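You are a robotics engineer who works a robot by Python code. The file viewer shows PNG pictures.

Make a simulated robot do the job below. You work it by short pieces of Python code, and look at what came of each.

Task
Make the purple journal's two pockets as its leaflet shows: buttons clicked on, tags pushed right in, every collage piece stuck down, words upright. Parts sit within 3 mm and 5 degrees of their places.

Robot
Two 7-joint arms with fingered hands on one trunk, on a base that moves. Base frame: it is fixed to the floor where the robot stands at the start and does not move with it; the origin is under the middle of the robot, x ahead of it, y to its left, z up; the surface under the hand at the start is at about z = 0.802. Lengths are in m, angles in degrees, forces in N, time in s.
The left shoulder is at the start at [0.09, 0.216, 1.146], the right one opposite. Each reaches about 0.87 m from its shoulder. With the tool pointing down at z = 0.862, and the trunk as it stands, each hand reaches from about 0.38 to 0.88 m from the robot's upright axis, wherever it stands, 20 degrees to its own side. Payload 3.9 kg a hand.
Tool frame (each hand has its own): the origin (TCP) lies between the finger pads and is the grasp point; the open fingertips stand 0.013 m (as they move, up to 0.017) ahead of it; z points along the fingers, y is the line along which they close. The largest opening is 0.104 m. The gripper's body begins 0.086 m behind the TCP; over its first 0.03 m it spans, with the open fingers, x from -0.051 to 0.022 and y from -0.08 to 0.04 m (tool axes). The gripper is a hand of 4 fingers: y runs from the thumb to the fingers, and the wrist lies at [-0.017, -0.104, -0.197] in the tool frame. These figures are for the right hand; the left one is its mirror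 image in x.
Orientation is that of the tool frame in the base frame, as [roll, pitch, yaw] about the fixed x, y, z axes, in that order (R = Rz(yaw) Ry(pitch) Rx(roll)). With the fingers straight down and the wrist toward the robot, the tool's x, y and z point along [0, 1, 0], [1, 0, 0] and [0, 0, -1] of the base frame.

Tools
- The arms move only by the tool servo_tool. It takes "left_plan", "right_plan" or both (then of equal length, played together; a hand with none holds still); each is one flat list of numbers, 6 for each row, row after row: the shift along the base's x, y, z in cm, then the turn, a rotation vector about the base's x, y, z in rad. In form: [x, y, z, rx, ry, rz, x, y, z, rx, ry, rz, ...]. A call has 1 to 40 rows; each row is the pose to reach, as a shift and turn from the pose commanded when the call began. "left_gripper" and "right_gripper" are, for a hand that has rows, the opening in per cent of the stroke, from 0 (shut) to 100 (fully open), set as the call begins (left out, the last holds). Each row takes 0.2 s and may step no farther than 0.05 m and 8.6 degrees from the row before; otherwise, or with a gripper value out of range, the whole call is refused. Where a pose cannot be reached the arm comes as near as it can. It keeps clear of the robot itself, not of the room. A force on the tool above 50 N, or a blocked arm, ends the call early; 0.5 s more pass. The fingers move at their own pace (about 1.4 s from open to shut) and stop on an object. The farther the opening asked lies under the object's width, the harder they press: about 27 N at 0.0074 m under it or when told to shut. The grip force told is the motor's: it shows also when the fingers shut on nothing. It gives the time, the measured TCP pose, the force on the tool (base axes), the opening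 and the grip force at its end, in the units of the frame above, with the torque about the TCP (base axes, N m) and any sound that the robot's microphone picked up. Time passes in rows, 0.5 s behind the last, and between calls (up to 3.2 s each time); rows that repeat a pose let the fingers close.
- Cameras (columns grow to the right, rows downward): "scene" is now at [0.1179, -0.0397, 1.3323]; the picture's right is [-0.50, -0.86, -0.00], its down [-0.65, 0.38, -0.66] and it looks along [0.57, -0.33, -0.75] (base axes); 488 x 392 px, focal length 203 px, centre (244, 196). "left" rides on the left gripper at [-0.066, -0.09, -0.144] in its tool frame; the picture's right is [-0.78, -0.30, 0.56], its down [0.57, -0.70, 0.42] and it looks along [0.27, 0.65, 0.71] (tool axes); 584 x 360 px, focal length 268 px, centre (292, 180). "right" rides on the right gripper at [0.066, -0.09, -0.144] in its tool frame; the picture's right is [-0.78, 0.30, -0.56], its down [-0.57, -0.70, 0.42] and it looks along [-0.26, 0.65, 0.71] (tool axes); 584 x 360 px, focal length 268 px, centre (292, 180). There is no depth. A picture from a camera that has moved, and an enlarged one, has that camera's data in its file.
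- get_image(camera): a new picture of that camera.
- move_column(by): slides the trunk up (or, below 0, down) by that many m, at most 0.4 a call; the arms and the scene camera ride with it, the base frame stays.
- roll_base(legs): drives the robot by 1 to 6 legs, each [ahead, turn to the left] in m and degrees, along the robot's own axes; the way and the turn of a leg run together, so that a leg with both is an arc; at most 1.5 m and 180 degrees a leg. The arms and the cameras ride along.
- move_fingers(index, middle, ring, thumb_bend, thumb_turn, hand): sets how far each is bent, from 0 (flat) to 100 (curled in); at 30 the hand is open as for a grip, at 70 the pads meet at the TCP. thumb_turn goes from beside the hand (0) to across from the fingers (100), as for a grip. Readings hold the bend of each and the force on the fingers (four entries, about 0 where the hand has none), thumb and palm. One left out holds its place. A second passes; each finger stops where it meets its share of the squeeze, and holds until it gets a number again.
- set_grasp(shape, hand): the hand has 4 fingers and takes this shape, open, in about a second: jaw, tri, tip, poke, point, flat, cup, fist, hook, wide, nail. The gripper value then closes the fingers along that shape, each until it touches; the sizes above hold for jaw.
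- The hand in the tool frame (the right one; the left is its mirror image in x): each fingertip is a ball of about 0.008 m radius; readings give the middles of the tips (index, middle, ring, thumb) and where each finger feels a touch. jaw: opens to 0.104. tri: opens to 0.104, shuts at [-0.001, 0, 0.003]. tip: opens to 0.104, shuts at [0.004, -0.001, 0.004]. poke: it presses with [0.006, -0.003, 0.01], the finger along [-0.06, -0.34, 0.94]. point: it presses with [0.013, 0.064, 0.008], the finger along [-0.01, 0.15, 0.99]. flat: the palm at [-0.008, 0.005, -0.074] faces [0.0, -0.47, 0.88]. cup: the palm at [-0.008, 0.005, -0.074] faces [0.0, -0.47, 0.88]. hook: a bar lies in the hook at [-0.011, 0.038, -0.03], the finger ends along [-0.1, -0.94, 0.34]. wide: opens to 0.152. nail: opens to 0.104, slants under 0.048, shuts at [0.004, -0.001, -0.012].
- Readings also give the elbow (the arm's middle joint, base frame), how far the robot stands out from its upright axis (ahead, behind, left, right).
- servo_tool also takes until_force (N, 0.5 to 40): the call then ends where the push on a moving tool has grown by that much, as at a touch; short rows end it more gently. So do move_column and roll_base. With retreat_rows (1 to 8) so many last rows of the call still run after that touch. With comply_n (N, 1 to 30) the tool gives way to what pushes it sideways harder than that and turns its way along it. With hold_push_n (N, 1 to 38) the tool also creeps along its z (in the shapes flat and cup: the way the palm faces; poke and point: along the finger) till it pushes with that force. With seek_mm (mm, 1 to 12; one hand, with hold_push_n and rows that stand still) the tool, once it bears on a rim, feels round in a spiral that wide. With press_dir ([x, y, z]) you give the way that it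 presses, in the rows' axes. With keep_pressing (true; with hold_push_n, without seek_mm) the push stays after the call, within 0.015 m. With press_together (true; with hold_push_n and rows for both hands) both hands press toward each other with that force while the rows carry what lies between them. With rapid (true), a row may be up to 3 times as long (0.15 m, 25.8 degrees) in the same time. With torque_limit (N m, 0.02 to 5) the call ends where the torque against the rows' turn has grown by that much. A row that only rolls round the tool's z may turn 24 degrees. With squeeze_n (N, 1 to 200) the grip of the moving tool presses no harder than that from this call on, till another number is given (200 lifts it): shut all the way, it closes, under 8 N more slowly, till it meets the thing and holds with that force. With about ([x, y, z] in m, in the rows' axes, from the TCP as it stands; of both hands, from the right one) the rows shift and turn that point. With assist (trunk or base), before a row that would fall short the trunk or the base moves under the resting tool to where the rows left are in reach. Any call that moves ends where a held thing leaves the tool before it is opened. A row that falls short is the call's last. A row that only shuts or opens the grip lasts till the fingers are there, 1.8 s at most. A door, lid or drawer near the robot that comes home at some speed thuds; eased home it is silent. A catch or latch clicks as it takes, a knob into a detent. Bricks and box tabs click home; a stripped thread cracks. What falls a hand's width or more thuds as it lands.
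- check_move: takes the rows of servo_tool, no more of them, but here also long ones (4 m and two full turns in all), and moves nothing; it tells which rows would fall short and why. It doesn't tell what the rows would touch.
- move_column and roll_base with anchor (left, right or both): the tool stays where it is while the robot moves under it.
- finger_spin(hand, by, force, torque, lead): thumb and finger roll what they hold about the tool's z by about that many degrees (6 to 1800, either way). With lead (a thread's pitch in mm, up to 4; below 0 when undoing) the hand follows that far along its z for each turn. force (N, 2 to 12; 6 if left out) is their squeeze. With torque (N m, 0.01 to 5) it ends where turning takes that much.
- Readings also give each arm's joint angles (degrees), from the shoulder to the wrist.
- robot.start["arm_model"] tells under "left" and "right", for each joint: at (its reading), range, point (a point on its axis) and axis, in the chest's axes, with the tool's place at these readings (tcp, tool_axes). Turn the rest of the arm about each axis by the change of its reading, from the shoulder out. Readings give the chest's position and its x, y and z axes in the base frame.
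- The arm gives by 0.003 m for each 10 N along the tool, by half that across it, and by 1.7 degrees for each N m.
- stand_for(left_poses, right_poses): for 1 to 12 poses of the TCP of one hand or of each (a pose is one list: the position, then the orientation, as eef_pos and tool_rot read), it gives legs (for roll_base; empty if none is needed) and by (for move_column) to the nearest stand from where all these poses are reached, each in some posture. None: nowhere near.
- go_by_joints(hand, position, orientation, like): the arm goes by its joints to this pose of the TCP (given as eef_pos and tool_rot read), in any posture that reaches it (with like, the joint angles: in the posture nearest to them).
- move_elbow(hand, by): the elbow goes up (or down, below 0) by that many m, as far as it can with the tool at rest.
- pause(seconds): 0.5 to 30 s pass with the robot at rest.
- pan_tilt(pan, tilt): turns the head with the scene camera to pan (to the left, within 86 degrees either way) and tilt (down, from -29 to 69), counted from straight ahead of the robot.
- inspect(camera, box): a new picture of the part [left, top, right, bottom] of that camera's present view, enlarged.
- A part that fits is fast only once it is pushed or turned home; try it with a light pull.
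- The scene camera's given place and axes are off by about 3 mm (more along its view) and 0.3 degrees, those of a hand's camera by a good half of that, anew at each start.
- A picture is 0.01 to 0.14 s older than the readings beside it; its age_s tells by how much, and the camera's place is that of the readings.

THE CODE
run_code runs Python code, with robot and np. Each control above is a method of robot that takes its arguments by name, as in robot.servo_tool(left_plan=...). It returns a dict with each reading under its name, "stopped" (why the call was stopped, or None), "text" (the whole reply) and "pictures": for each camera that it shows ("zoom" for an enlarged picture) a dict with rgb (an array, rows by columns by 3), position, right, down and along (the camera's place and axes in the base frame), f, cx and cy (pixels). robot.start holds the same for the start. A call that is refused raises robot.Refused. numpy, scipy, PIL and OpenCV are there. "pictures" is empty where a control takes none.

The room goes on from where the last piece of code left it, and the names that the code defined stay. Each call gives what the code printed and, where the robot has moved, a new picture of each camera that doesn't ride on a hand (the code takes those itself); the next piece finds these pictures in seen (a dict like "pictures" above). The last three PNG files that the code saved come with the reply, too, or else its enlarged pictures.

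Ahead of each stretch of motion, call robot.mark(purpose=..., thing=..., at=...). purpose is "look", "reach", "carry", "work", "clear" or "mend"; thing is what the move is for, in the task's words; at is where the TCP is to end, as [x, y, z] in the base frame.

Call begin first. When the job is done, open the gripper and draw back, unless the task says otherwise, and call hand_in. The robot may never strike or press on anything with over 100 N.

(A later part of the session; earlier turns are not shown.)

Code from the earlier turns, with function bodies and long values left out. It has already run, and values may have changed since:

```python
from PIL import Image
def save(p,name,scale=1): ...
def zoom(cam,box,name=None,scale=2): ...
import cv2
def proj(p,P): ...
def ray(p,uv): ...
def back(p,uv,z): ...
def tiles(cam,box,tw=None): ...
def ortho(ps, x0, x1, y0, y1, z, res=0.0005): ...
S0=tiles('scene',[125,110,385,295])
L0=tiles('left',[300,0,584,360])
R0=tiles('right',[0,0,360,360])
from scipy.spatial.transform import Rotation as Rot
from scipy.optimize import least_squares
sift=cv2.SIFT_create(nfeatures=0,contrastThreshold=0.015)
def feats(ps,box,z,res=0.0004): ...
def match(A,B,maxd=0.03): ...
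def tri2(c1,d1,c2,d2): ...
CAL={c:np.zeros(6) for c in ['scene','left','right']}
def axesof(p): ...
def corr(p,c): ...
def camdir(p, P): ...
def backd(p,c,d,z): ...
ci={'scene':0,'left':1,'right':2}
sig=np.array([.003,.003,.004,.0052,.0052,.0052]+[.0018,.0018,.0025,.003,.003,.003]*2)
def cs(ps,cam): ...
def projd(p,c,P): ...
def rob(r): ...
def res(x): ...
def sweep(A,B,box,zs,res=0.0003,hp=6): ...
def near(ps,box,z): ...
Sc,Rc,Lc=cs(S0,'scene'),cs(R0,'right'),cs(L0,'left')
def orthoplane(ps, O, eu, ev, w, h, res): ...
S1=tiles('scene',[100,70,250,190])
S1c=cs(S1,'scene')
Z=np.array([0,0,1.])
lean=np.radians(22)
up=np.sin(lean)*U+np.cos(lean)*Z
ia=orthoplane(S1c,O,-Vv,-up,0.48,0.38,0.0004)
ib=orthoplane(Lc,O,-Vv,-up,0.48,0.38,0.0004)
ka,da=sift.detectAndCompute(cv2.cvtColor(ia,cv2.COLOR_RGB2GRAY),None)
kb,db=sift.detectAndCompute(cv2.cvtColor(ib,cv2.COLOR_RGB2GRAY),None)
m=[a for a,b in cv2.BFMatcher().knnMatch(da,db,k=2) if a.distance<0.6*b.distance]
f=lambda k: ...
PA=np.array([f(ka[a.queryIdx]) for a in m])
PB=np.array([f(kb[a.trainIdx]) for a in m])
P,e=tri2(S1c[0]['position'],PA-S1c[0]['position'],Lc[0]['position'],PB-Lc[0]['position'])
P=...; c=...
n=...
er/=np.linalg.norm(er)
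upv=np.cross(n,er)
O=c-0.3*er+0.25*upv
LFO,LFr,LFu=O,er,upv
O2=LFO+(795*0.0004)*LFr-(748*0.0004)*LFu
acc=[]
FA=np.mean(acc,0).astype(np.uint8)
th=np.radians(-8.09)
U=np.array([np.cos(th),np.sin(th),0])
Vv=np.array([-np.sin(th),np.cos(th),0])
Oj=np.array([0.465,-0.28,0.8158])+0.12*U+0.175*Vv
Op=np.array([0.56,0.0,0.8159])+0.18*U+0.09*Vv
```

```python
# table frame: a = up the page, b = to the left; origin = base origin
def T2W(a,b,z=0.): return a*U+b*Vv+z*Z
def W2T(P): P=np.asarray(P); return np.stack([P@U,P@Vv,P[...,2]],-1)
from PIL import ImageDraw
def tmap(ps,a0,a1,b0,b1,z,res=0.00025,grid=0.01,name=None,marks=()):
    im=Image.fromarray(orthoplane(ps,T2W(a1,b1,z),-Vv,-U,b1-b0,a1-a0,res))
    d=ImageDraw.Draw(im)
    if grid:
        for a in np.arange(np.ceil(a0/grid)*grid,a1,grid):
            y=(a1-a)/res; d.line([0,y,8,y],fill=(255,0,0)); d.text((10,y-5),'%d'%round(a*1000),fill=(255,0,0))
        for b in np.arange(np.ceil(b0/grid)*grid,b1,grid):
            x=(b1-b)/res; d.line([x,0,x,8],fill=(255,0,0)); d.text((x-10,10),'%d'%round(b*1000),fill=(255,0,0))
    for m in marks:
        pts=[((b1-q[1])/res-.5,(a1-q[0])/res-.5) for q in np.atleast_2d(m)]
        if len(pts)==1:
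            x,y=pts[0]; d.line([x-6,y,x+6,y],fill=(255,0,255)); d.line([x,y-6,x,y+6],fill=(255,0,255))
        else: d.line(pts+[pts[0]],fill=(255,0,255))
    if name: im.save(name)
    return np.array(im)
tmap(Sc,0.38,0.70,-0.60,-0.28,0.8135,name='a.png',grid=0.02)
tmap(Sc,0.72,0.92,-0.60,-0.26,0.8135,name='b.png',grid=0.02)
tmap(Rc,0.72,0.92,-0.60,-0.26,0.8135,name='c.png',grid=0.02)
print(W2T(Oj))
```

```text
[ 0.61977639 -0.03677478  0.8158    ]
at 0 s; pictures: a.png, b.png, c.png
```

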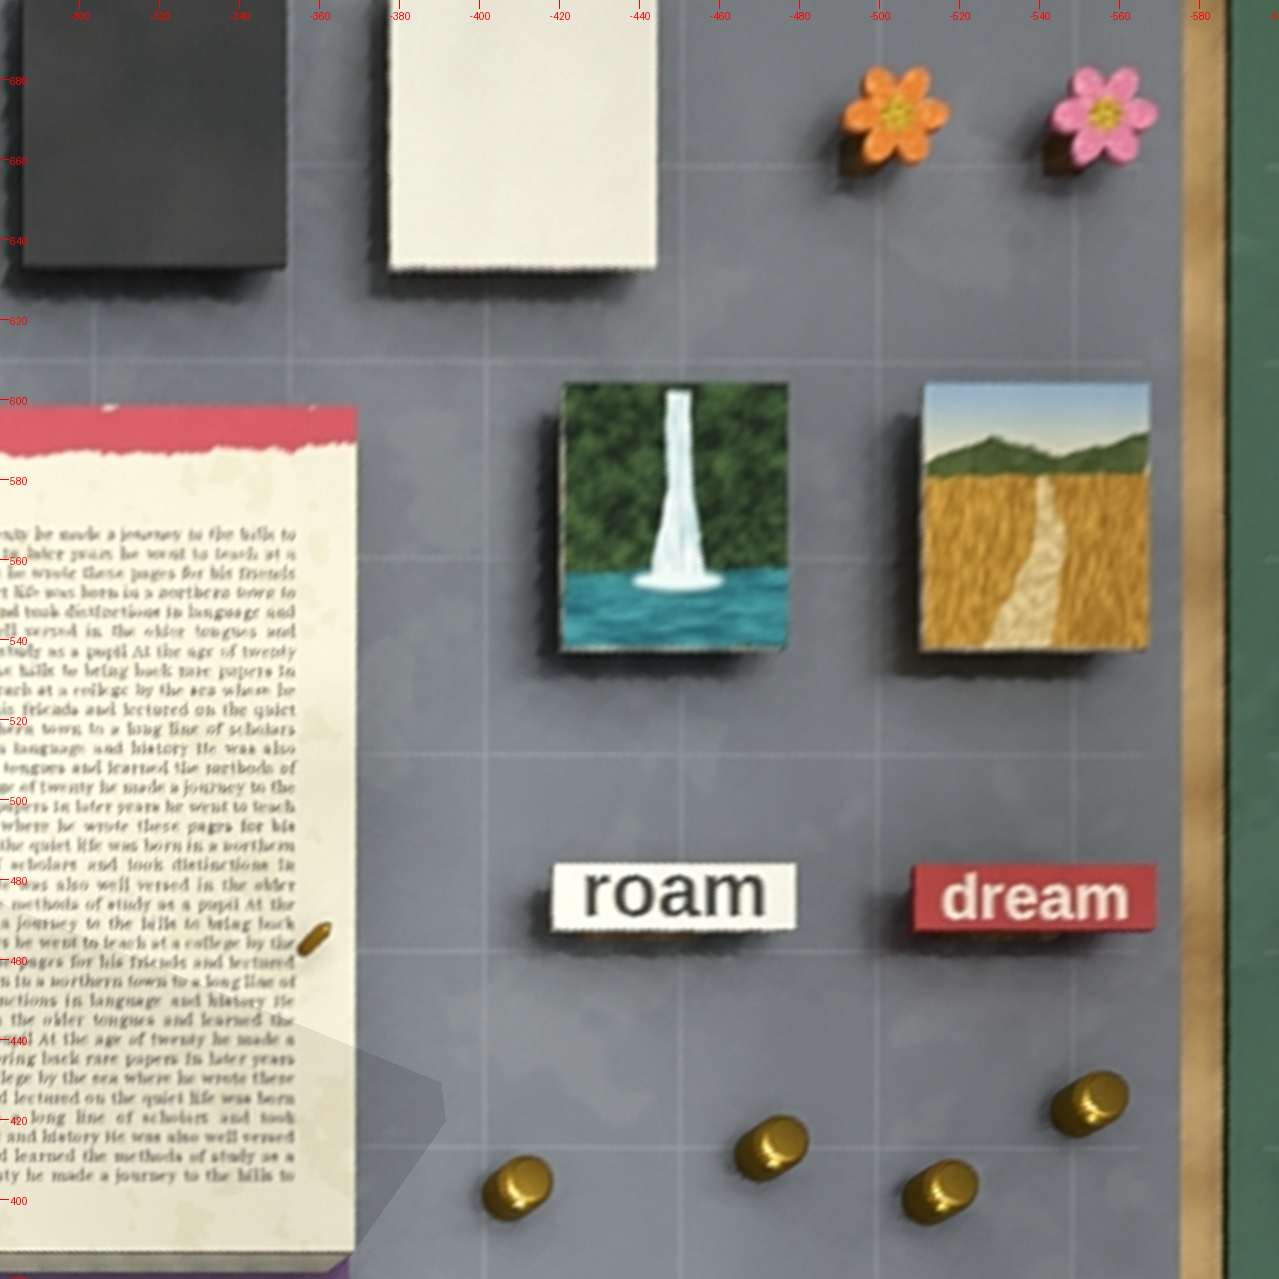

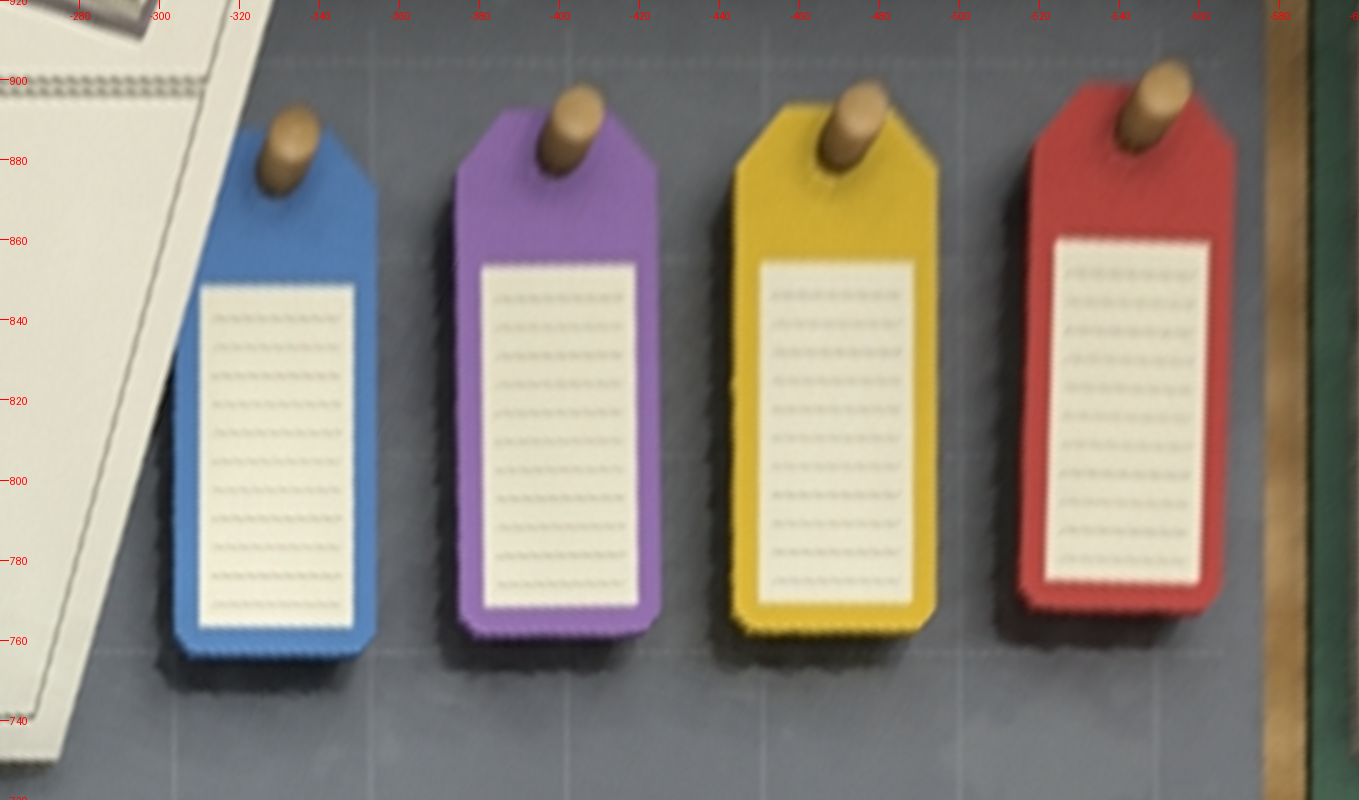

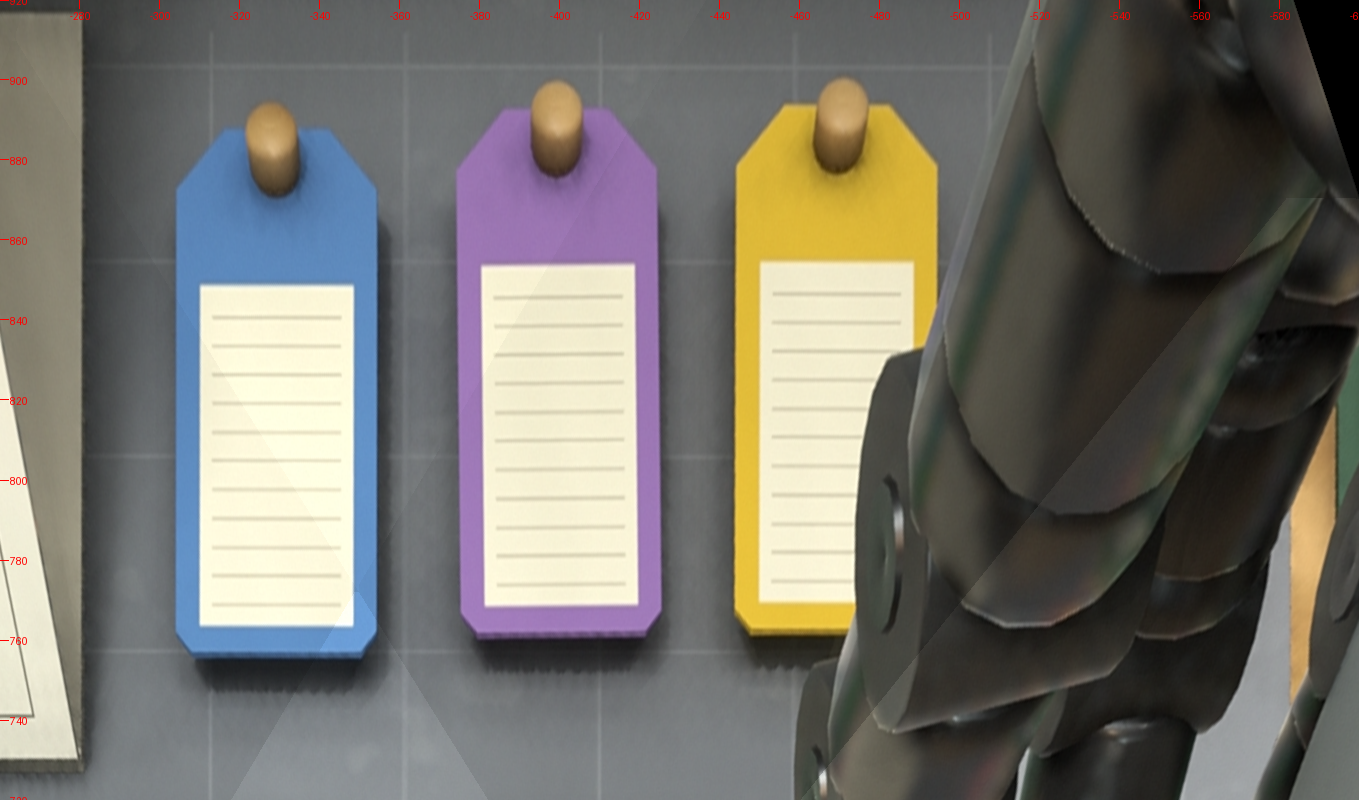

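```python
HD=-8.09
def rpy(yaw): return [-180,0,90+HD+yaw]
def pose(a,b,z,yaw=0): return list(map(float,T2W(a,b,z)))+rpy(yaw)
Lp=[pose(0.627,0.072,0.82),pose(0.457,0.072,0.82),pose(0.457,-0.135,0.825),pose(0.457,-0.291,0.825),pose(0.67,-0.21,0.82)]
Rp=[pose(0.40,-0.41,0.81),pose(0.42,-0.55,0.81),pose(0.462,-0.072,0.825,30),pose(0.462,-0.354,0.825),pose(0.67,-0.556,0.82),pose(0.40,-0.135,0.825,20),pose(0.40,-0.291,0.825)]
Tp=[pose(0.877,-0.33,0.82),pose(0.887,-0.545,0.82),pose(0.56,-0.105,0.825),pose(0.56,-0.32,0.825)]
for n,(l,r) in {'near':(Lp,Rp),'tags':(None,Tp),'all':(Lp,Rp+Tp)}.items():
    kw={}
    if l: kw['left_poses']=l
    if r: kw['right_poses']=r
    try: print(n,robot.stand_for(**kw)['text'])
    except Exception as e: print(n,e)
zoom('scene',[140,170,488,392],'a.png')
```

```text
near legs: [[0.0, -71.6], [0.2372, 0.0], [0.0, 71.6]]
by: 0.1
tags legs: [[0.0, -45.0], [0.3182, 0.0], [0.0, 45.0]]
by: 0.1
all legs: [[0.0, -45.0], [0.3182, 0.0], [0.0, 60.0]]
by: 0.2
at 0 s; pictures: scene, a.png
```

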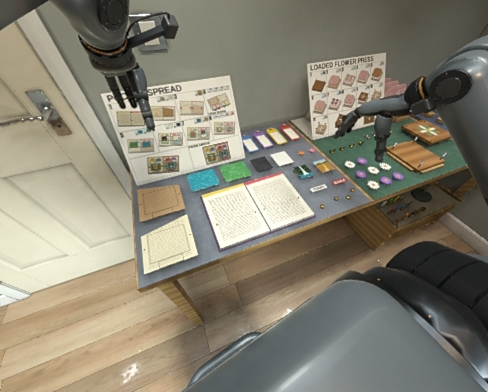

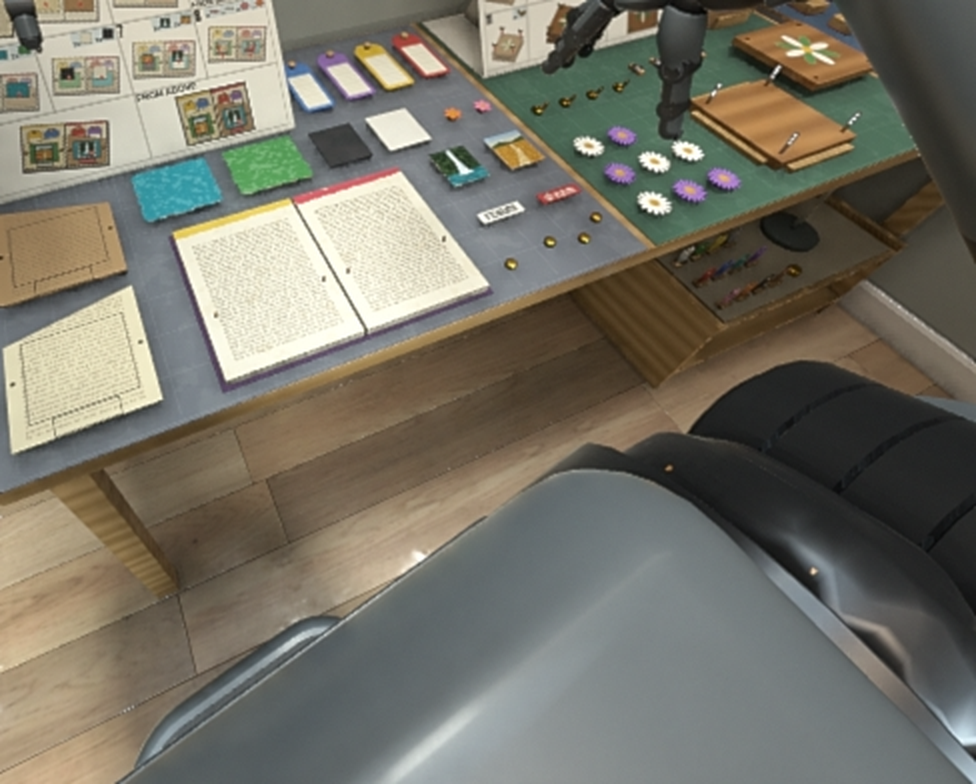

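```python
p=zoom('scene',[140,170,488,392]); p=corr(p,CAL['scene'])
for n,uv,z in [('leg foot',(176,590),0),('unit foot',(657,386),0),('baseboard',(850,310),0),('baseboard2',(976,400),0),('bar1',(330,620),0.25),('bar2',(140,760),0.25),('bar1',(330,620),1.0),('bar2',(140,760),1.0),('table edge',(300,385),0.8)]:
    print(n,np.round(W2T(back(p,np.array(uv)/2,z)),3))
AM=robot.start['arm_model']
def fk(h,q,full=False):
    m=AM[h]; R=np.eye(3); t=np.zeros(3); pts=[]; axs=[]
    for i in range(7):
        ax=np.array(m['axis'][i]); ax/=np.linalg.norm(ax); pt=np.array(m['point'][i])
        pts.append(R@pt+t); axs.append(R@ax)
        Ri=Rot.from_rotvec(ax*np.radians(q[i]-m['at'][i])).as_matrix()
        t=t+R@(pt-Ri@pt); R=R@Ri
    P=R@np.array(m['tcp'])+t; A=R@np.array(m['tool_axes']).T
    return (P,A,np.array(pts),np.array(axs)) if full else (P,A)
def ik(h,P,A,q0,iters=80):
    lo,hi=np.array(AM[h]['range']).T; q=np.array(q0,float); mid=(lo+hi)/2
    for k in range(iters):
        p,a,pts,axs=fk(h,q,True)
        e=np.r_[P-p,0.3*Rot.from_matrix(A@a.T).as_rotvec()]
        J=np.vstack([np.cross(axs,p-pts).T,0.3*axs.T])
        Ji=J.T@np.linalg.inv(J@J.T+1e-4*np.eye(6))
        u=(q-mid)/((hi-lo)/2); g=-0.3*u**5*(k<iters-15)
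        dq=Ji@e+(np.eye(7)-Ji@J)@g
        dq*=min(1,0.3/abs(dq).max()); q=np.clip(q+np.degrees(dq),lo,hi)
    return q,np.linalg.norm(e)
def Rtool(yaw,tilt=0): return Rot.from_euler('xyz',[-180,0,90+yaw],degrees=True).as_matrix()
qR=[10,30,30,90,70,-60,30]; qL=[10,30,-30,90,-70,60,-30]
def test(h,a,b,z,yaw,a0,b0,zc=1.121):
    q,e=ik(h,np.array([a-a0,b-b0,z-zc]),Rtool(yaw),qR if h=='right' else qL)
    el=fk(h,q,True)[2][3]
    return '%s (%.2f,%.2f) yaw %d: err %.3f q %s elbow %s'%(h,a,b,yaw,e,np.round(q).astype(int),np.round(el+[a0,b0,zc],2))
for a0,b0,zc in [(0.0,-0.23,1.121),(0.05,-0.23,1.17),(0.14,-0.23,1.121)]:
    print('stand',a0,b0,zc)
    for h,a,b,yaw in [('left',.627,.072,0),('left',.457,.072,0),('left',.457,-.135,0),('left',.457,-.291,0),('right',.40,-.41,0),('right',.462,-.072,0),('right',.462,-.072,45),('right',.458,-.135,0),('right',.458,-.135,90),('right',.458,-.291,90),('right',.67,-.556,0),('right',.67,-.41,90),('right',.40,-.135,0),('right',.887,-.545,0),('right',.877,-.33,0),('right',.56,-.105,0),('right',.56,-.32,0)]:
        print('  ',test(h,a,b,0.825,yaw,a0,b0,zc))
```

```text
leg foot [0.408 0.113 0.   ]
unit foot [ 0.38  -1.123  0.   ]
baseboard [ 0.351 -1.798  0.   ]
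baseboard2 [ 0.052 -1.827  0.   ]
bar1 [ 0.222 -0.127  0.25 ]
bar2 [0.175 0.187 0.25 ]
bar1 [ 0.153 -0.053  1.   ]
bar2 [0.138 0.044 1.   ]
table edge [ 0.362 -0.128  0.8  ]
stand 0.0 -0.23 1.121
   left (0.63,0.07) yaw 0: err 0.000 q [ 35  70 -47 106  45 -55  51] elbow [0.21 0.24 1.05]
   left (0.46,0.07) yaw 0: err 0.000 q [-13  84 -14 138  33 -54  61] elbow [0.07 0.28 1.08]
   left (0.46,-0.14) yaw 0: err 0.000 q [  1  10 -35 130 -14 -94  33] elbow [0.1  0.02 0.83]
   left (0.46,-0.29) yaw 0: err 0.000 q [  18    1  -53  111  -17 -100   54] elbow [ 0.18 -0.03  0.85]
   right (0.40,-0.41) yaw 0: err 0.000 q [-17  11 -26 144 -11 -90  21] elbow [ 0.01 -0.49  0.84]
   right (0.46,-0.07) yaw 0: err 0.000 q [  52    8  -73  101   15 -100   89] elbow [ 0.31 -0.43  0.95]
   right (0.46,-0.07) yaw 45: err 0.000 q [ 54  22 -71 109  31 -71  49] elbow [ 0.33 -0.5   0.97]
   right (0.46,-0.14) yaw 0: err 0.000 q [  27    3  -59  108   -9 -102   64] elbow [ 0.22 -0.43  0.87]
   right (0.46,-0.14) yaw 90: err 0.000 q [ 52  34 -60 111  71 -63 -13] elbow [ 0.32 -0.55  0.99]
   right (0.46,-0.29) yaw 90: err 0.000 q [ 37  56 -45 122  84 -66 -30] elbow [ 0.24 -0.66  1.  ]
   right (0.67,-0.56) yaw 0: err 0.000 q [ 30  52 -28  92  41 -64  31] elbow [ 0.23 -0.66  0.98]
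   right (0.67,-0.41) yaw 90: err 0.000 q [ 60  38 -41  57  97 -81 -70] elbow [ 0.34 -0.57  1.04]
   right (0.40,-0.14) yaw 0: err 0.000 q [   8   -7  -60  111  -30 -101   52] elbow [ 0.12 -0.39  0.84]
   right (0.89,-0.55) yaw 0: err 0.099 q [ 73  32 -82  28  90 -40  13] elbow [ 0.37 -0.52  1.07]
   right (0.88,-0.33) yaw 0: err 0.066 q [  82   13 -100   22   89  -39   37] elbow [ 0.37 -0.41  1.08]
   right (0.56,-0.10) yaw 0: err 0.000 q [ 61  15 -72  91  25 -87  85] elbow [ 0.35 -0.45  1.  ]
   right (0.56,-0.32) yaw 0: err 0.000 q [ 34  41 -50 117  20 -84  64] elbow [ 0.25 -0.61  0.95]
stand 0.05 -0.23 1.17
   left (0.63,0.07) yaw 0: err 0.000 q [ 19  68 -40 112  35 -54  53] elbow [0.21 0.25 1.06]
   left (0.46,0.07) yaw 0: err 0.000 q [-27  80 -15 139  18 -49  64] elbow [0.07 0.28 1.12]
   left (0.46,-0.14) yaw 0: err 0.000 q [-13  11 -41 132 -21 -84  34] elbow [0.07 0.03 0.89]
   left (0.46,-0.29) yaw 0: err 0.000 q [  3   0 -58 112 -29 -93  52] elbow [ 0.15 -0.03  0.88]
   right (0.40,-0.41) yaw 0: err 0.015 q [-32  20 -31 144 -15 -76  27] elbow [-0.02 -0.53  0.92]
   right (0.46,-0.07) yaw 0: err 0.000 q [ 25  -4 -68  97 -15 -98  73] elbow [ 0.25 -0.4   0.91]
   right (0.46,-0.07) yaw 45: err 0.000 q [ 39  17 -71 111  16 -74  46] elbow [ 0.32 -0.49  0.96]
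   right (0.46,-0.14) yaw 0: err 0.000 q [  9  -2 -61 107 -27 -95  58] elbow [ 0.18 -0.42  0.89]
   right (0.46,-0.14) yaw 90: err 0.000 q [ 41  32 -62 116  59 -63 -11] elbow [ 0.33 -0.56  0.99]
   right (0.46,-0.29) yaw 90: err 0.000 q [ 24  54 -44 128  72 -65 -30] elbow [ 0.25 -0.66  1.01]
   right (0.67,-0.56) yaw 0: err 0.000 q [ 17  48 -22 100  33 -63  31] elbow [ 0.23 -0.66  0.99]
   right (0.67,-0.41) yaw 90: err 0.000 q [ 48  44 -41  74  95 -76 -66] elbow [ 0.35 -0.61  1.05]
   right (0.40,-0.14) yaw 0: err 0.000 q [ -7  -5 -66 111 -40 -92  53] elbow [ 0.1  -0.4   0.88]
   right (0.89,-0.55) yaw 0: err 0.045 q [ 70  34 -85  32  89 -35  17] elbow [ 0.41 -0.53  1.11]
   right (0.88,-0.33) yaw 0: err 0.028 q [  79   12 -104   23   89  -36   40] elbow [ 0.42 -0.41  1.11]
   right (0.56,-0.10) yaw 0: err 0.000 q [ 44   9 -68  94   7 -90  80] elbow [ 0.34 -0.45  0.97]
   right (0.56,-0.32) yaw 0: err 0.000 q [ 12  25 -41 118  -1 -85  50] elbow [ 0.21 -0.55  0.91]
stand 0.14 -0.23 1.121
   left (0.63,0.07) yaw 0: err 0.000 q [ -3  81 -21 133  35 -56  59] elbow [0.23 0.28 1.07]
   left (0.46,0.07) yaw 0: err 0.143 q [-42   6   0 144  11 -82  -2] elbow [0.03 0.01 0.89]
   left (0.46,-0.14) yaw 0: err 0.021 q [-34   5 -53 144 -40 -85  24] elbow [ 0.06 -0.02  0.87]
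   left (0.46,-0.29) yaw 0: err 0.000 q [-19  -8 -69 123 -50 -94  42] elbow [ 0.13 -0.08  0.85]
   right (0.40,-0.41) yaw 0: err 0.267 q [-66  70 -16 144 -23 -62  66] elbow [ 0.04 -0.69  1.1 ]
   right (0.46,-0.07) yaw 0: err 0.000 q [  -5  -17  -73  105  -45 -100   55] elbow [ 0.2  -0.34  0.85]
   right (0.46,-0.07) yaw 45: err 0.000 q [ 31  13 -74 125   7 -90  47] elbow [ 0.38 -0.47  0.88]
   right (0.46,-0.14) yaw 0: err 0.000 q [-15 -11 -71 117 -50 -96  46] elbow [ 0.15 -0.37  0.85]
   right (0.46,-0.14) yaw 90: err 0.000 q [ 39  35 -65 135  50 -69   4] elbow [ 0.41 -0.58  0.94]
   right (0.46,-0.29) yaw 90: err 0.040 q [  8  54 -34 144  65 -74 -22] elbow [ 0.27 -0.67  0.94]
   right (0.67,-0.56) yaw 0: err 0.000 q [  1  63 -14 123  37 -65  41] elbow [ 0.24 -0.71  0.98]
   right (0.67,-0.41) yaw 90: err 0.000 q [ 37  61 -36 105  99 -72 -52] elbow [ 0.37 -0.68  1.02]
   right (0.40,-0.14) yaw 0: err 0.000 q [-28  -8 -79 120 -60 -92  47] elbow [ 0.09 -0.38  0.87]
   right (0.89,-0.55) yaw 0: err 0.000 q [ 45  40 -30  68  40 -62  22] elbow [ 0.43 -0.6   0.99]
   right (0.88,-0.33) yaw 0: err 0.000 q [ 53  26 -46  71  29 -68  47] elbow [ 0.47 -0.52  0.99]
   right (0.56,-0.10) yaw 0: err 0.000 q [  21   -5  -62  106  -19 -103   62] elbow [ 0.32 -0.4   0.86]
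   right (0.56,-0.32) yaw 0: err 0.000 q [ -7   5 -39 134 -22 -94  29] elbow [ 0.19 -0.46  0.83]
at 0 s; pictures: 120_zoom.png
```

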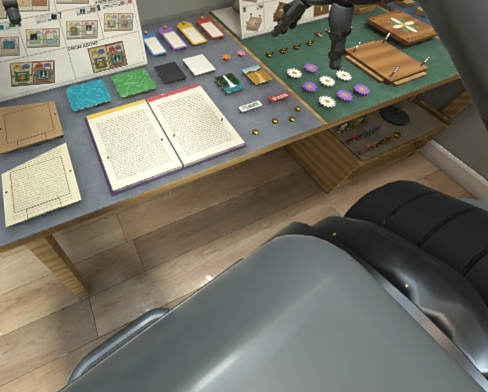

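```python
robot.mark(purpose='look',thing='floor to the right of the robot',at=[0.344,-0.5,1.032])
r=robot.pan_tilt(pan=-84,tilt=42)
print(r['text'])
```

```text
t: 1.6
left_eef_pos: [0.6034, -0.0637, 1.1148]
left_tool_rot: [-180.0, 0.1, 89.9]
left_wrist_force: [1.2, -0.4, 0.5]
left_torque: [-0.02, -0.03, 0.01]
left_finger_gap: 0.1037
left_gripper_force: 0.0
left_shape: jaw
left_bend: [30.0, 30.0, 30.0, 30.0, 98.0]
left_finger forces: [0.0, 0.0, 0.0, 0.0, 0.1, 0.0]
left_fingertips: [[-0.0119, 0.0585, 0.0031], [0.0109, 0.0597, 0.0034], [0.0349, 0.0607, -0.0006], [-0.0001, -0.0603, 0.0005]]
left_joint angles: [100.8, 35.2, -61.2, 73.3, -111.5, 89.5, -122.7]
left_elbow: [0.3659, 0.2606, 1.2288]
right_eef_pos: [0.344, -0.4998, 1.0318]
right_tool_rot: [-180.0, 0.0, 90.0]
right_wrist_force: [-0.4, 0.5, 0.1]
right_torque: [-0.01, -0.02, 0.02]
right_finger_gap: 0.1038
right_gripper_force: 0.1
right_shape: jaw
right_bend: [30.0, 30.0, 30.0, 30.0, 98.0]
right_finger forces: [0.0, 0.0, 0.1, 0.1, 0.0, 0.0]
right_fingertips: [[0.0123, 0.059, 0.0025], [-0.0101, 0.0601, 0.0041], [-0.035, 0.0593, -0.0004], [-0.0004, -0.0602, 0.0014]]
right_joint angles: [-32.9, 57.9, 63.5, 133.6, 83.9, -90.5, 8.2]
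right_elbow: [-0.0415, -0.475, 1.0175]
trunk travel left (down, up): [-0.575, 0.365]
robot x, y, heading: [0.0012, 0.0014, -0.2]
stands out: [0.68, 0.235, 0.33, 0.554]
chest position: [0.0011, 0.0, 1.1212]
chest axes: [[1.0, 0.0, -0.0001], [0.0, 1.0, 0.0002], [0.0001, -0.0002, 1.0]]
head pan, tilt: [-83.9, 42.0]
at 2 s; pictures: scene
```

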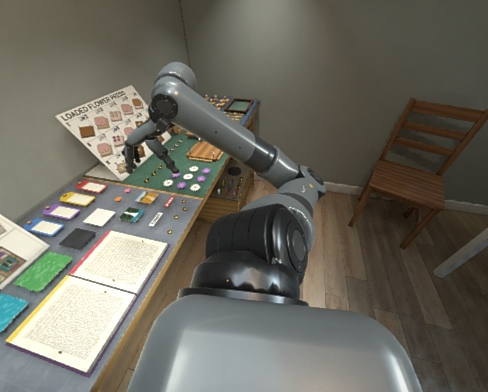

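```python
p=corr(seen['scene'],CAL['scene'])
for n,uv,z in [('chair foot',(404,246),0),('chair foot2',(350,225),0),('leg',(440,273),0)]: print(n,np.round(back(p,np.array(uv),z),2))
S2=tiles('scene',[0,180,200,380])
robot.mark(purpose='reach',thing='purple journal',at=[0.25,-0.77,1.03])
r=robot.roll_base(legs=[[0,-95],[0.23,0],[0,87]])
print(r['text'])
r=robot.pan_tilt(pan=0,tilt=52)
print(r['robot x, y, heading'],r['stopped'])
```

```text
chair foot [-1.08 -1.11  0.  ]
chair foot2 [-0.72 -1.28  0.  ]
leg [-1.22 -0.9   0.  ]
t: 11.0
left_eef_pos: [0.5672, -0.3733, 1.1142]
left_tool_rot: [-180.0, 0.0, 82.4]
left_wrist_force: [0.6, -0.9, -0.9]
left_torque: [0.0, 0.01, -0.01]
left_finger_gap: 0.1037
left_gripper_force: 0.1
left_shape: jaw
left_bend: [30.0, 30.0, 30.0, 30.0, 98.0]
left_finger forces: [0.0, 0.0, 0.1, 0.0, 0.0, 0.0]
left_fingertips: [[-0.0119, 0.0585, 0.0031], [0.0109, 0.0597, 0.0034], [0.0349, 0.0607, -0.0006], [-0.0001, -0.0603, 0.0005]]
left_joint angles: [100.8, 35.3, -61.3, 73.3, -111.4, 89.4, -122.7]
left_elbow: [0.3742, -0.0247, 1.2291]
right_eef_pos: [0.2545, -0.7702, 1.0319]
right_tool_rot: [-179.9, 0.0, 82.4]
right_wrist_force: [-0.4, 0.2, 0.4]
right_torque: [-0.01, 0.04, 0.0]
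right_finger_gap: 0.1035
right_gripper_force: 0.1
right_shape: jaw
right_bend: [30.0, 30.0, 30.0, 30.0, 98.0]
right_finger forces: [0.1, 0.0, 0.0, 0.0, 0.0, 0.0]
right_fingertips: [[0.0123, 0.059, 0.0025], [-0.0101, 0.0601, 0.0041], [-0.035, 0.0597, -0.0003], [-0.0004, -0.0602, 0.0014]]
right_joint angles: [-32.8, 58.0, 63.4, 133.5, 83.8, -90.5, 8.2]
right_elbow: [-0.1248, -0.6945, 1.0196]
trunk travel left (down, up): [-0.575, 0.365]
robot x, y, heading: [-0.0214, -0.2318, -7.7]
stands out: [0.681, 0.235, 0.331, 0.554]
chest position: [-0.0218, -0.231, 1.1217]
chest axes: [[0.9912, -0.132, -0.0004], [0.132, 0.9912, -0.0001], [0.0004, 0.0001, 1.0]]
head pan, tilt: [-83.9, 42.0]
[-0.0215, -0.2318, -7.7] None
at 13 s; pictures: scene, 132_zoom.png, 133_zoom.png, 134_zoom.png
```

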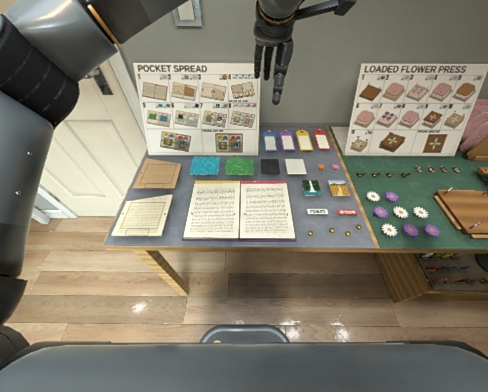

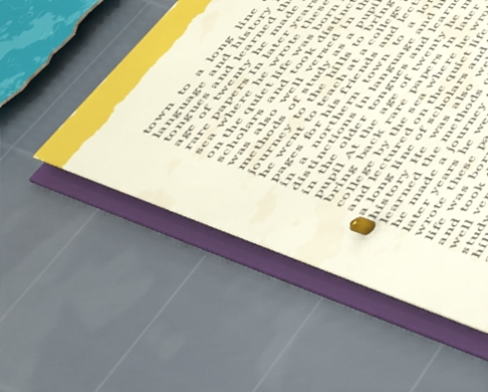

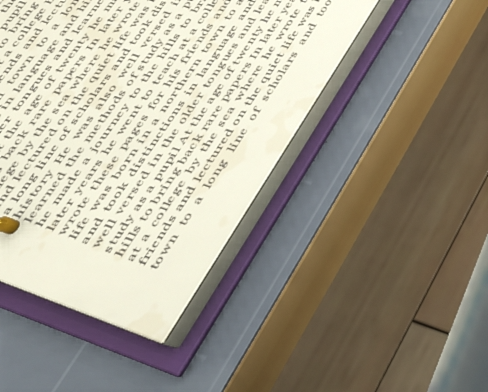

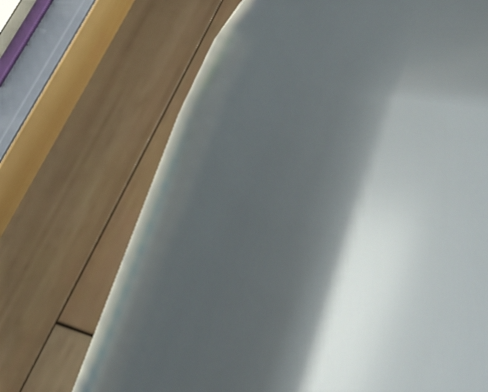

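```python
S3=tiles('scene',[105,120,370,250])
L3=tiles('left',[330,100,584,360])
R3=tiles('right',[0,0,200,250])
views={'S0':(S0,'scene'),'L0':(L0,'left'),'R0':(R0,'right'),'S2':(S2,'scene'),'S3':(S3,'scene'),'L3':(L3,'left'),'R3':(R3,'right')}
# regions in the table frame: a0,a1,b0,b1, plane index
REG=[(0.39,0.595,-0.365,-0.06,0),(0.565,0.675,0.006,0.139,1),(0.394,0.505,0.006,0.139,1),(0.635,0.71,-0.13,-0.04,2),(0.635,0.71,-0.255,-0.165,2),(0.54,0.603,-0.476,-0.422,2),(0.54,0.603,-0.566,-0.512,2),(0.468,0.484,-0.57,-0.42,2),(0.66,0.684,-0.57,-0.49,2)]
ZP=[0.8158,0.8159,0.8135]
def tfeats(ps,a0,a1,b0,b1,z,res=0.0003):
    m_=0.008
    o=orthoplane(ps,T2W(a1+m_,b1+m_,z),-Vv,-U,b1-b0+2*m_,a1-a0+2*m_,res); g=cv2.cvtColor(o,cv2.COLOR_RGB2GRAY)
    m=cv2.erode((o.sum(-1)>0).astype(np.uint8),np.ones((15,15)))
    k,d=sift.detectAndCompute(g,m)
    if len(k)<3: return None
    ab=np.array([[a1+m_-(q.pt[1]+.5)*res,b1+m_-(q.pt[0]+.5)*res] for q in k])
    s=(ab[:,0]>a0)&(ab[:,0]<a1)&(ab[:,1]>b0)&(ab[:,1]<b1)
    if s.sum()<3: return None
    return ab[s,0:1]*U+ab[s,1:2]*Vv+z*Z,d[s]
def cdir(pc,P): # corrected pic -> direction in camera frame
    d=(P-pc['position'])@axesof(pc); return d/d[...,2:3]
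FE={}
for n,(ps,cam) in views.items():
    pc=cs(ps,cam)
    for i,g in enumerate(REG): FE[n,i]=tfeats(pc,*g[:4],ZP[g[4]])
import itertools
OBS=[]
for n1,n2 in itertools.combinations(views,2):
    for i,g in enumerate(REG):
        A,B=FE[n1,i],FE[n2,i]
        if A is None or B is None: continue
        m=match(A,B,0.008)
        if len(m)<5: continue
        d=A[0][m[:,0]]-B[0][m[:,1]]; md=np.median(d,0); s=np.linalg.norm(d-md,axis=1)<0.0012
        if s.sum()<5 or s.mean()<0.5: continue
        m=m[s]; m=m[::max(1,len(m)//50)]
        if i==0: print(n1,n2,len(m),np.round(W2T(md)*1000,1))
        OBS.append((n1,n2,g[4],cdir(corr(views[n1][0][0],CAL[views[n1][1]]),A[0][m[:,0]]),cdir(corr(views[n2][0][0],CAL[views[n2][1]]),B[0][m[:,1]])))
def BA():
    vn=list(views); nv=len(vn)
    def cv(x,n): return x[6*ci[views[n][1]]:][:6]+x[21+6*vn.index(n):][:6]
    def res(x):
        out=[]
        for a,b,g,da,db in OBS:
            pa=backd(views[a][0][0],cv(x,a),da,x[18+g]); e=projd(views[b][0][0],cv(x,b),pa)-db
            out.append(rob((e[:,:2]/0.0008).ravel()))
        out.append(x[:18]/sig); out.append(x[21:]/np.tile([.0004]*3+[.0008]*3,nv))
        return np.concatenate(out)
    x0=np.r_[CAL['scene'],CAL['left'],CAL['right'],ZP,np.zeros(6*nv)]
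    s=least_squares(res,x0,x_scale=0.001)
    C=np.linalg.inv(s.jac.T@s.jac)
    print(np.round(s.x[:18].reshape(3,6)*1000,2)); print(s.x[18:21],np.std(s.fun)); print(np.round(np.sqrt(np.diag(C))[:21]*1000,2))
    print(np.round(s.x[21:].reshape(nv,6)*1000,2))
    return s.x,{n:cv(s.x,n) for n in vn}
x,VC=BA()
```

```text
S0 L0 62 [ 0.1 -0.   0. ]
S0 R0 51 [-0. -0.  0.]
S0 S2 51 [-1.4 -1.3  0. ]
S0 S3 51 [0.3 0.1 0. ]
S0 L3 56 [ 1.3 -1.3  0. ]
S0 R3 22 [ 0.5 -2.6  0. ]
L0 R0 57 [-0.1 -0.   0. ]
L0 S2 55 [-1.3 -1.2  0. ]
L0 S3 54 [0.2 0.  0. ]
R0 S2 51 [-1.4 -1.2  0. ]
R0 S3 51 [0.3 0.1 0. ]
R0 L3 51 [ 1.4 -1.2  0. ]
R0 R3 71 [ 0.4 -2.5  0. ]
S2 S3 51 [1.7 1.3 0. ]
S2 L3 56 [ 2.8 -0.   0. ]
S2 R3 24 [ 2.  -1.3  0. ]
S3 L3 59 [ 1.1 -1.4  0. ]
S3 R3 25 [ 0.1 -2.7  0. ]
L3 R3 70 [-0.9 -1.3  0. ]
[[-2.72  0.4   1.79 -4.2   3.19  1.93]
 [ 1.31 -1.1  -2.29 -2.99  2.15  1.64]
 [ 0.6  -1.07  2.43  0.65  2.03  3.04]]
[0.81731795 0.81725912 0.81478609] 0.3607042323293285
[0.45 0.96 1.05 0.5  0.9  0.94 0.99 0.85 1.04 1.   0.9  0.98 0.89 0.92
 1.12 0.85 0.76 0.95 1.47 1.47 1.47]
[[ 0.05 -0.05  0.1   0.01  0.    0.07]
 [ 0.21  0.2  -0.12 -0.8   0.13 -0.16]
 [ 0.   -0.02 -0.12  0.64 -0.42 -0.17]
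 [ 0.1  -0.03 -0.11 -0.14  0.1  -0.1 ]
 [-0.19  0.08  0.03  0.04 -0.03  0.07]
 [-0.15 -0.25  0.06  0.59  0.02  0.28]
 [ 0.03 -0.03  0.18 -0.6   0.56  0.39]]
at 13 s; pictures: 177_zoom.png, 178_zoom.png, 179_zoom.png
```

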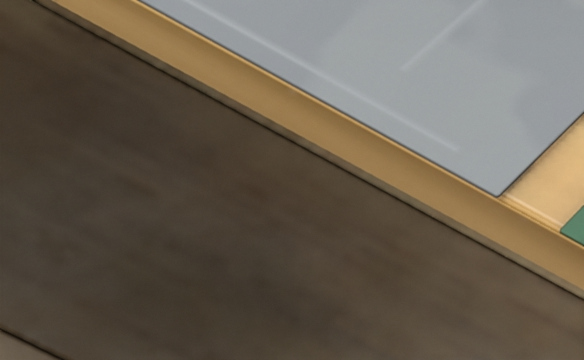

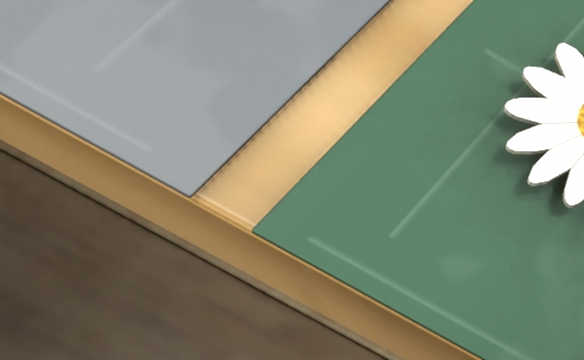

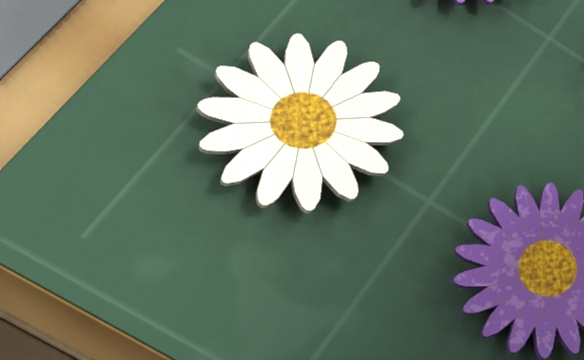

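```python
for c in ci: CAL[c]=x[6*ci[c]:][:6].copy()
ZP=list(x[18:21])
ST=dict(r)
def upd(r):
    ST.update({k:v for k,v in r.items() if k!='pictures'}); return r
def cur(h):
    return np.array(ST[h+'_eef_pos'],float),Rot.from_euler('xyz',ST[h+'_tool_rot'],degrees=True)
def RT(yaw=0,tx=0,ty=0):
    # tool straight down, yaw relative to the table; tx,ty: extra turns about the tool's own x,y (deg)
    return Rot.from_euler('xyz',[-180,0,90+HD+yaw],degrees=True)*Rot.from_euler('xy',[tx,ty],degrees=True)
def path(h,wps,v=0.04,w=7.5,blend=0.03,end=0.25,start=0.5,n=None):
    # wps: list of (world position, Rotation or None); returns rows relative to the present pose
    P0,R0=cur(h); Ps=[P0]; Rs=[R0]
    for P,R in wps: Ps.append(np.array(P,float)); Rs.append(Rs[-1] if R is None else R)
    rv=[(R*R0.inv()).as_rotvec() for R in Rs]
    X=np.array([np.r_[P-P0,q*v/np.radians(w)] for P,q in zip(Ps,rv)])
    nrm=lambda d:np.maximum(np.linalg.norm(d[...,:3],axis=-1),np.linalg.norm(d[...,3:],axis=-1))
    pts=[X[0]]
    for i in range(1,len(X)-1):
        d0=X[i]-X[i-1]; d1=X[i+1]-X[i]; l0=nrm(d0)+1e-9; l1=nrm(d1)+1e-9; b=min(blend,l0/2,l1/2)
        A=X[i]-d0/l0*b; B=X[i]+d1/l1*b
        for t in np.linspace(0,1,9): pts.append((1-t)**2*A+2*t*(1-t)*X[i]+t*t*B)
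    pts.append(X[-1]); pts=np.array(pts)
    s=np.r_[0,np.cumsum(nrm(np.diff(pts,axis=0)))]; L=s[-1]
    if L<1e-6: return np.zeros((n or 1,6))
    ss=np.linspace(0,L,400); acc=0.35*v
    vv=np.minimum(v,np.minimum(np.sqrt((start*v)**2+2*acc*ss),np.sqrt((end*v)**2+2*acc*(L-ss))))
    tt=np.r_[0,np.cumsum(np.diff(ss)/vv[1:])]; N=max(int(np.ceil(tt[-1])),n or 1)
    sk=np.interp(np.arange(1,N+1)/N*tt[-1],tt,ss)
    Y=np.stack([np.interp(sk,s,pts[:,j]) for j in range(6)],1)
    return np.c_[Y[:,:3]*100,Y[:,3:]*np.radians(w)/v]
def brief(h,r=None):
    r=r or ST; P,R=cur(h); e=(RT(0).inv()*R).as_rotvec(degrees=True)
    print(h,'t',r['t'],'abz',np.round(W2T(P)*1000,1),'tilt',np.round(e[:2],1),'yaw',round(-e[2],1),'F',np.round(W2T(np.array(r[h+'_wrist_force'])),1),'gap',r[h+'_finger_gap'],'grip',r[h+'_gripper_force'],'ff',r[h+'_finger forces'],'stopped',r.get('stopped'))
    print('   tips',np.round(np.array(r[h+'_fingertips'])*1000,1).tolist(),'bend',r[h+'_bend'],'q',np.round(r[h+'_joint angles']).astype(int).tolist(),'elbow',np.round(W2T(np.array(r[h+'_elbow'])),2))
    for l in r['text'].split('\n'):
        if not l.startswith(('t:','left_','right_','trunk tr','robot x','stands','chest','head')): print('   |',l)
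def servo(h,rows,grip=None,**kw):
    a={h+'_plan':[float(v) for v in np.asarray(rows).ravel()]}
    if grip is not None: a[h+'_gripper']=float(grip)
    r=upd(robot.servo_tool(**a,**kw)); brief(h,r); return r
def chk(h,wps):
    P0,R0=cur(h); rows=[];R=R0
    for P,R_ in wps:
        R=R_ if R_ is not None else R
        rows+=list((np.array(P)-P0)*100)+list((R*R0.inv()).as_rotvec())
    print(robot.check_move(**{h+'_plan':[float(v) for v in rows]})['text'])
def mark(p,t,at): robot.mark(purpose=p,thing=t,at=[round(float(v),4) for v in at])
chk('left',[(T2W(0.457,0.072,0.92),RT(4)),(T2W(0.457,0.072,0.81),None),(T2W(0.457,0.072,0.86),None),(T2W(0.457,-0.135,0.86),None),(T2W(0.457,-0.135,0.81),None),(T2W(0.457,-0.135,0.86),None),(T2W(0.627,0.072,0.86),RT(-12)),(T2W(0.627,0.072,0.81),None),(T2W(0.627,0.072,0.86),None),(T2W(0.457,-0.291,0.86),None),(T2W(0.457,-0.291,0.81),None)])
def chestpose(): return np.array(ST['chest position']),np.array(ST['chest axes']).T
def ikw(h,P,R,q0):
    c,A=chestpose(); return ik(h,A.T@(P-c),A.T@R.as_matrix(),q0)
q1,e=ikw('left',T2W(0.457,0.072,0.93),RT(4),qL); print(q1,e)
q0=np.array(ST['left_joint angles']); c,A=chestpose()
for t in np.linspace(0,1,11):
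    P,R,pts,_=fk('left',q0+(q1-q0)*t,True); print(np.round(W2T(c+A@P),2),np.round(W2T(c+A@pts[5]),2))
S3c=[corr(p,VC['S3']) for p in S3]
tmap(S3c,0.37,0.73,-0.38,0.16,ZP[0],res=0.0004,grid=0.02,name='a.png')
```

```text
every row is in reach
left fingertips at the last pose, as now bent (base frame): [[0.463, -0.384, 0.807], [0.472, -0.363, 0.806], [0.48, -0.34, 0.81], [0.355, -0.332, 0.809]]
[  22.7502232   121.83933109  -29.50469486  128.88862226  -96.27008249
   39.09150591 -131.72193646] 2.796469456466634e-16
[ 0.61 -0.29  1.11] [ 0.51 -0.27  1.31]
[ 0.63 -0.24  1.1 ] [ 0.53 -0.21  1.29]
[ 0.64 -0.19  1.08] [ 0.54 -0.14  1.27]
[ 0.64 -0.13  1.06] [ 0.53 -0.08  1.24]
[ 0.63 -0.08  1.04] [ 0.52 -0.03  1.22]
[ 0.62 -0.04  1.02] [0.5  0.02 1.2 ]
[0.59 0.   1.  ] [0.47 0.05 1.18]
[0.57 0.03 0.99] [0.44 0.07 1.17]
[0.53 0.06 0.97] [0.41 0.08 1.15]
[0.5  0.07 0.95] [0.38 0.09 1.14]
[0.46 0.07 0.93] [0.35 0.08 1.13]
at 13 s; pictures: scene, a.png
```

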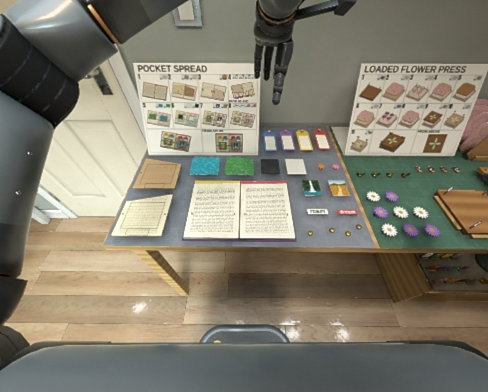

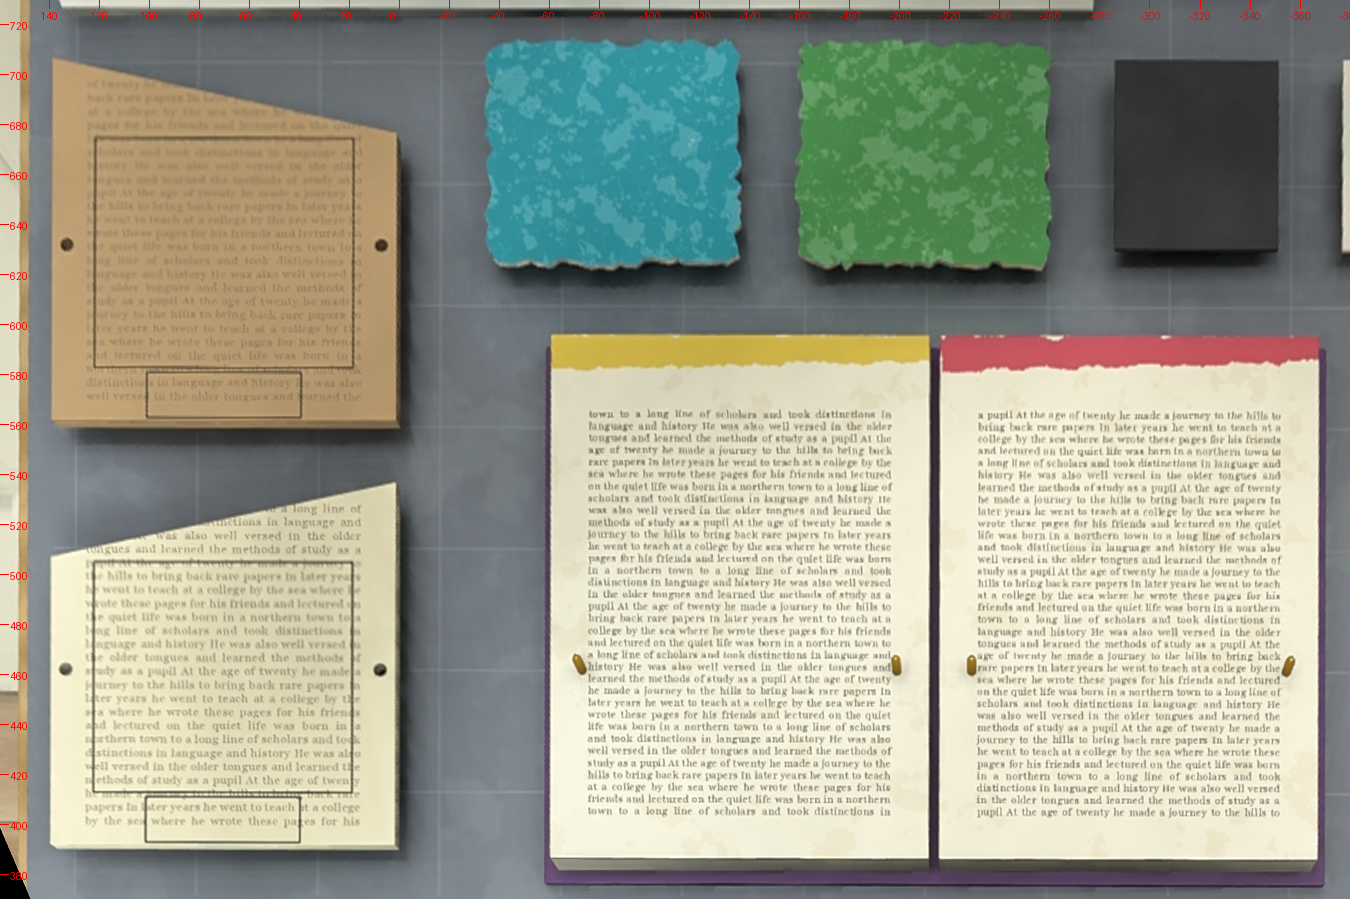

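```python
mark('reach','cream pocket',T2W(0.456,0.072,0.87))
r=upd(robot.set_grasp(shape='wide',hand='left')); brief('left',r)
servo('left',path('left',[(T2W(0.456,0.072,0.93),RT(4)),(T2W(0.456,0.072,0.87),None)]),grip=88)
p=robot.get_image(camera='left')['pictures']['left']; save(p,'a.png',2)
zoom('scene',[80,130,230,250],'b.png')
```

```text
left t 13.9 abz [ 613.8 -290.1 1114.4] tilt [ 0. -0.] yaw 0.5 F [ 0.4 -0.5  0.3] gap 0.1432 grip 0.1 ff [0.0, 0.0, 0.1, 0.0, 0.0, 0.1] stopped None
   tips [[-15.6, 82.0, -13.3], [11.1, 82.9, -12.1], [36.4, 78.2, -12.6], [0.5, -81.6, -11.1]] bend [14.0, 16.0, 17.0, 0.0, 96.0] q [101, 35, -61, 73, -111, 89, -123] elbow [0.37 0.03 1.23]
left t 17.4 abz [455.9  72.3 870.2] tilt [ 0.3 -0.2] yaw 3.8 F [ 0.8 -0.5  0.4] gap 0.1335 grip 0.0 ff [0.0, 0.1, 0.1, 0.1, 0.0, 0.1] stopped None
   tips [[-14.1, 72.8, -6.6], [10.1, 75.9, -5.9], [35.9, 75.1, -9.1], [0.2, -73.2, -5.0]] bend [22.0, 22.0, 20.0, 0.0, 97.0] q [52, 111, -66, 130, -114, 41, -125] elbow [0.11 0.26 1.22]
   | left joints allow a turn about the tool's z of: [10.0, -320.0]
at 17 s; pictures: scene, a.png, b.png
```

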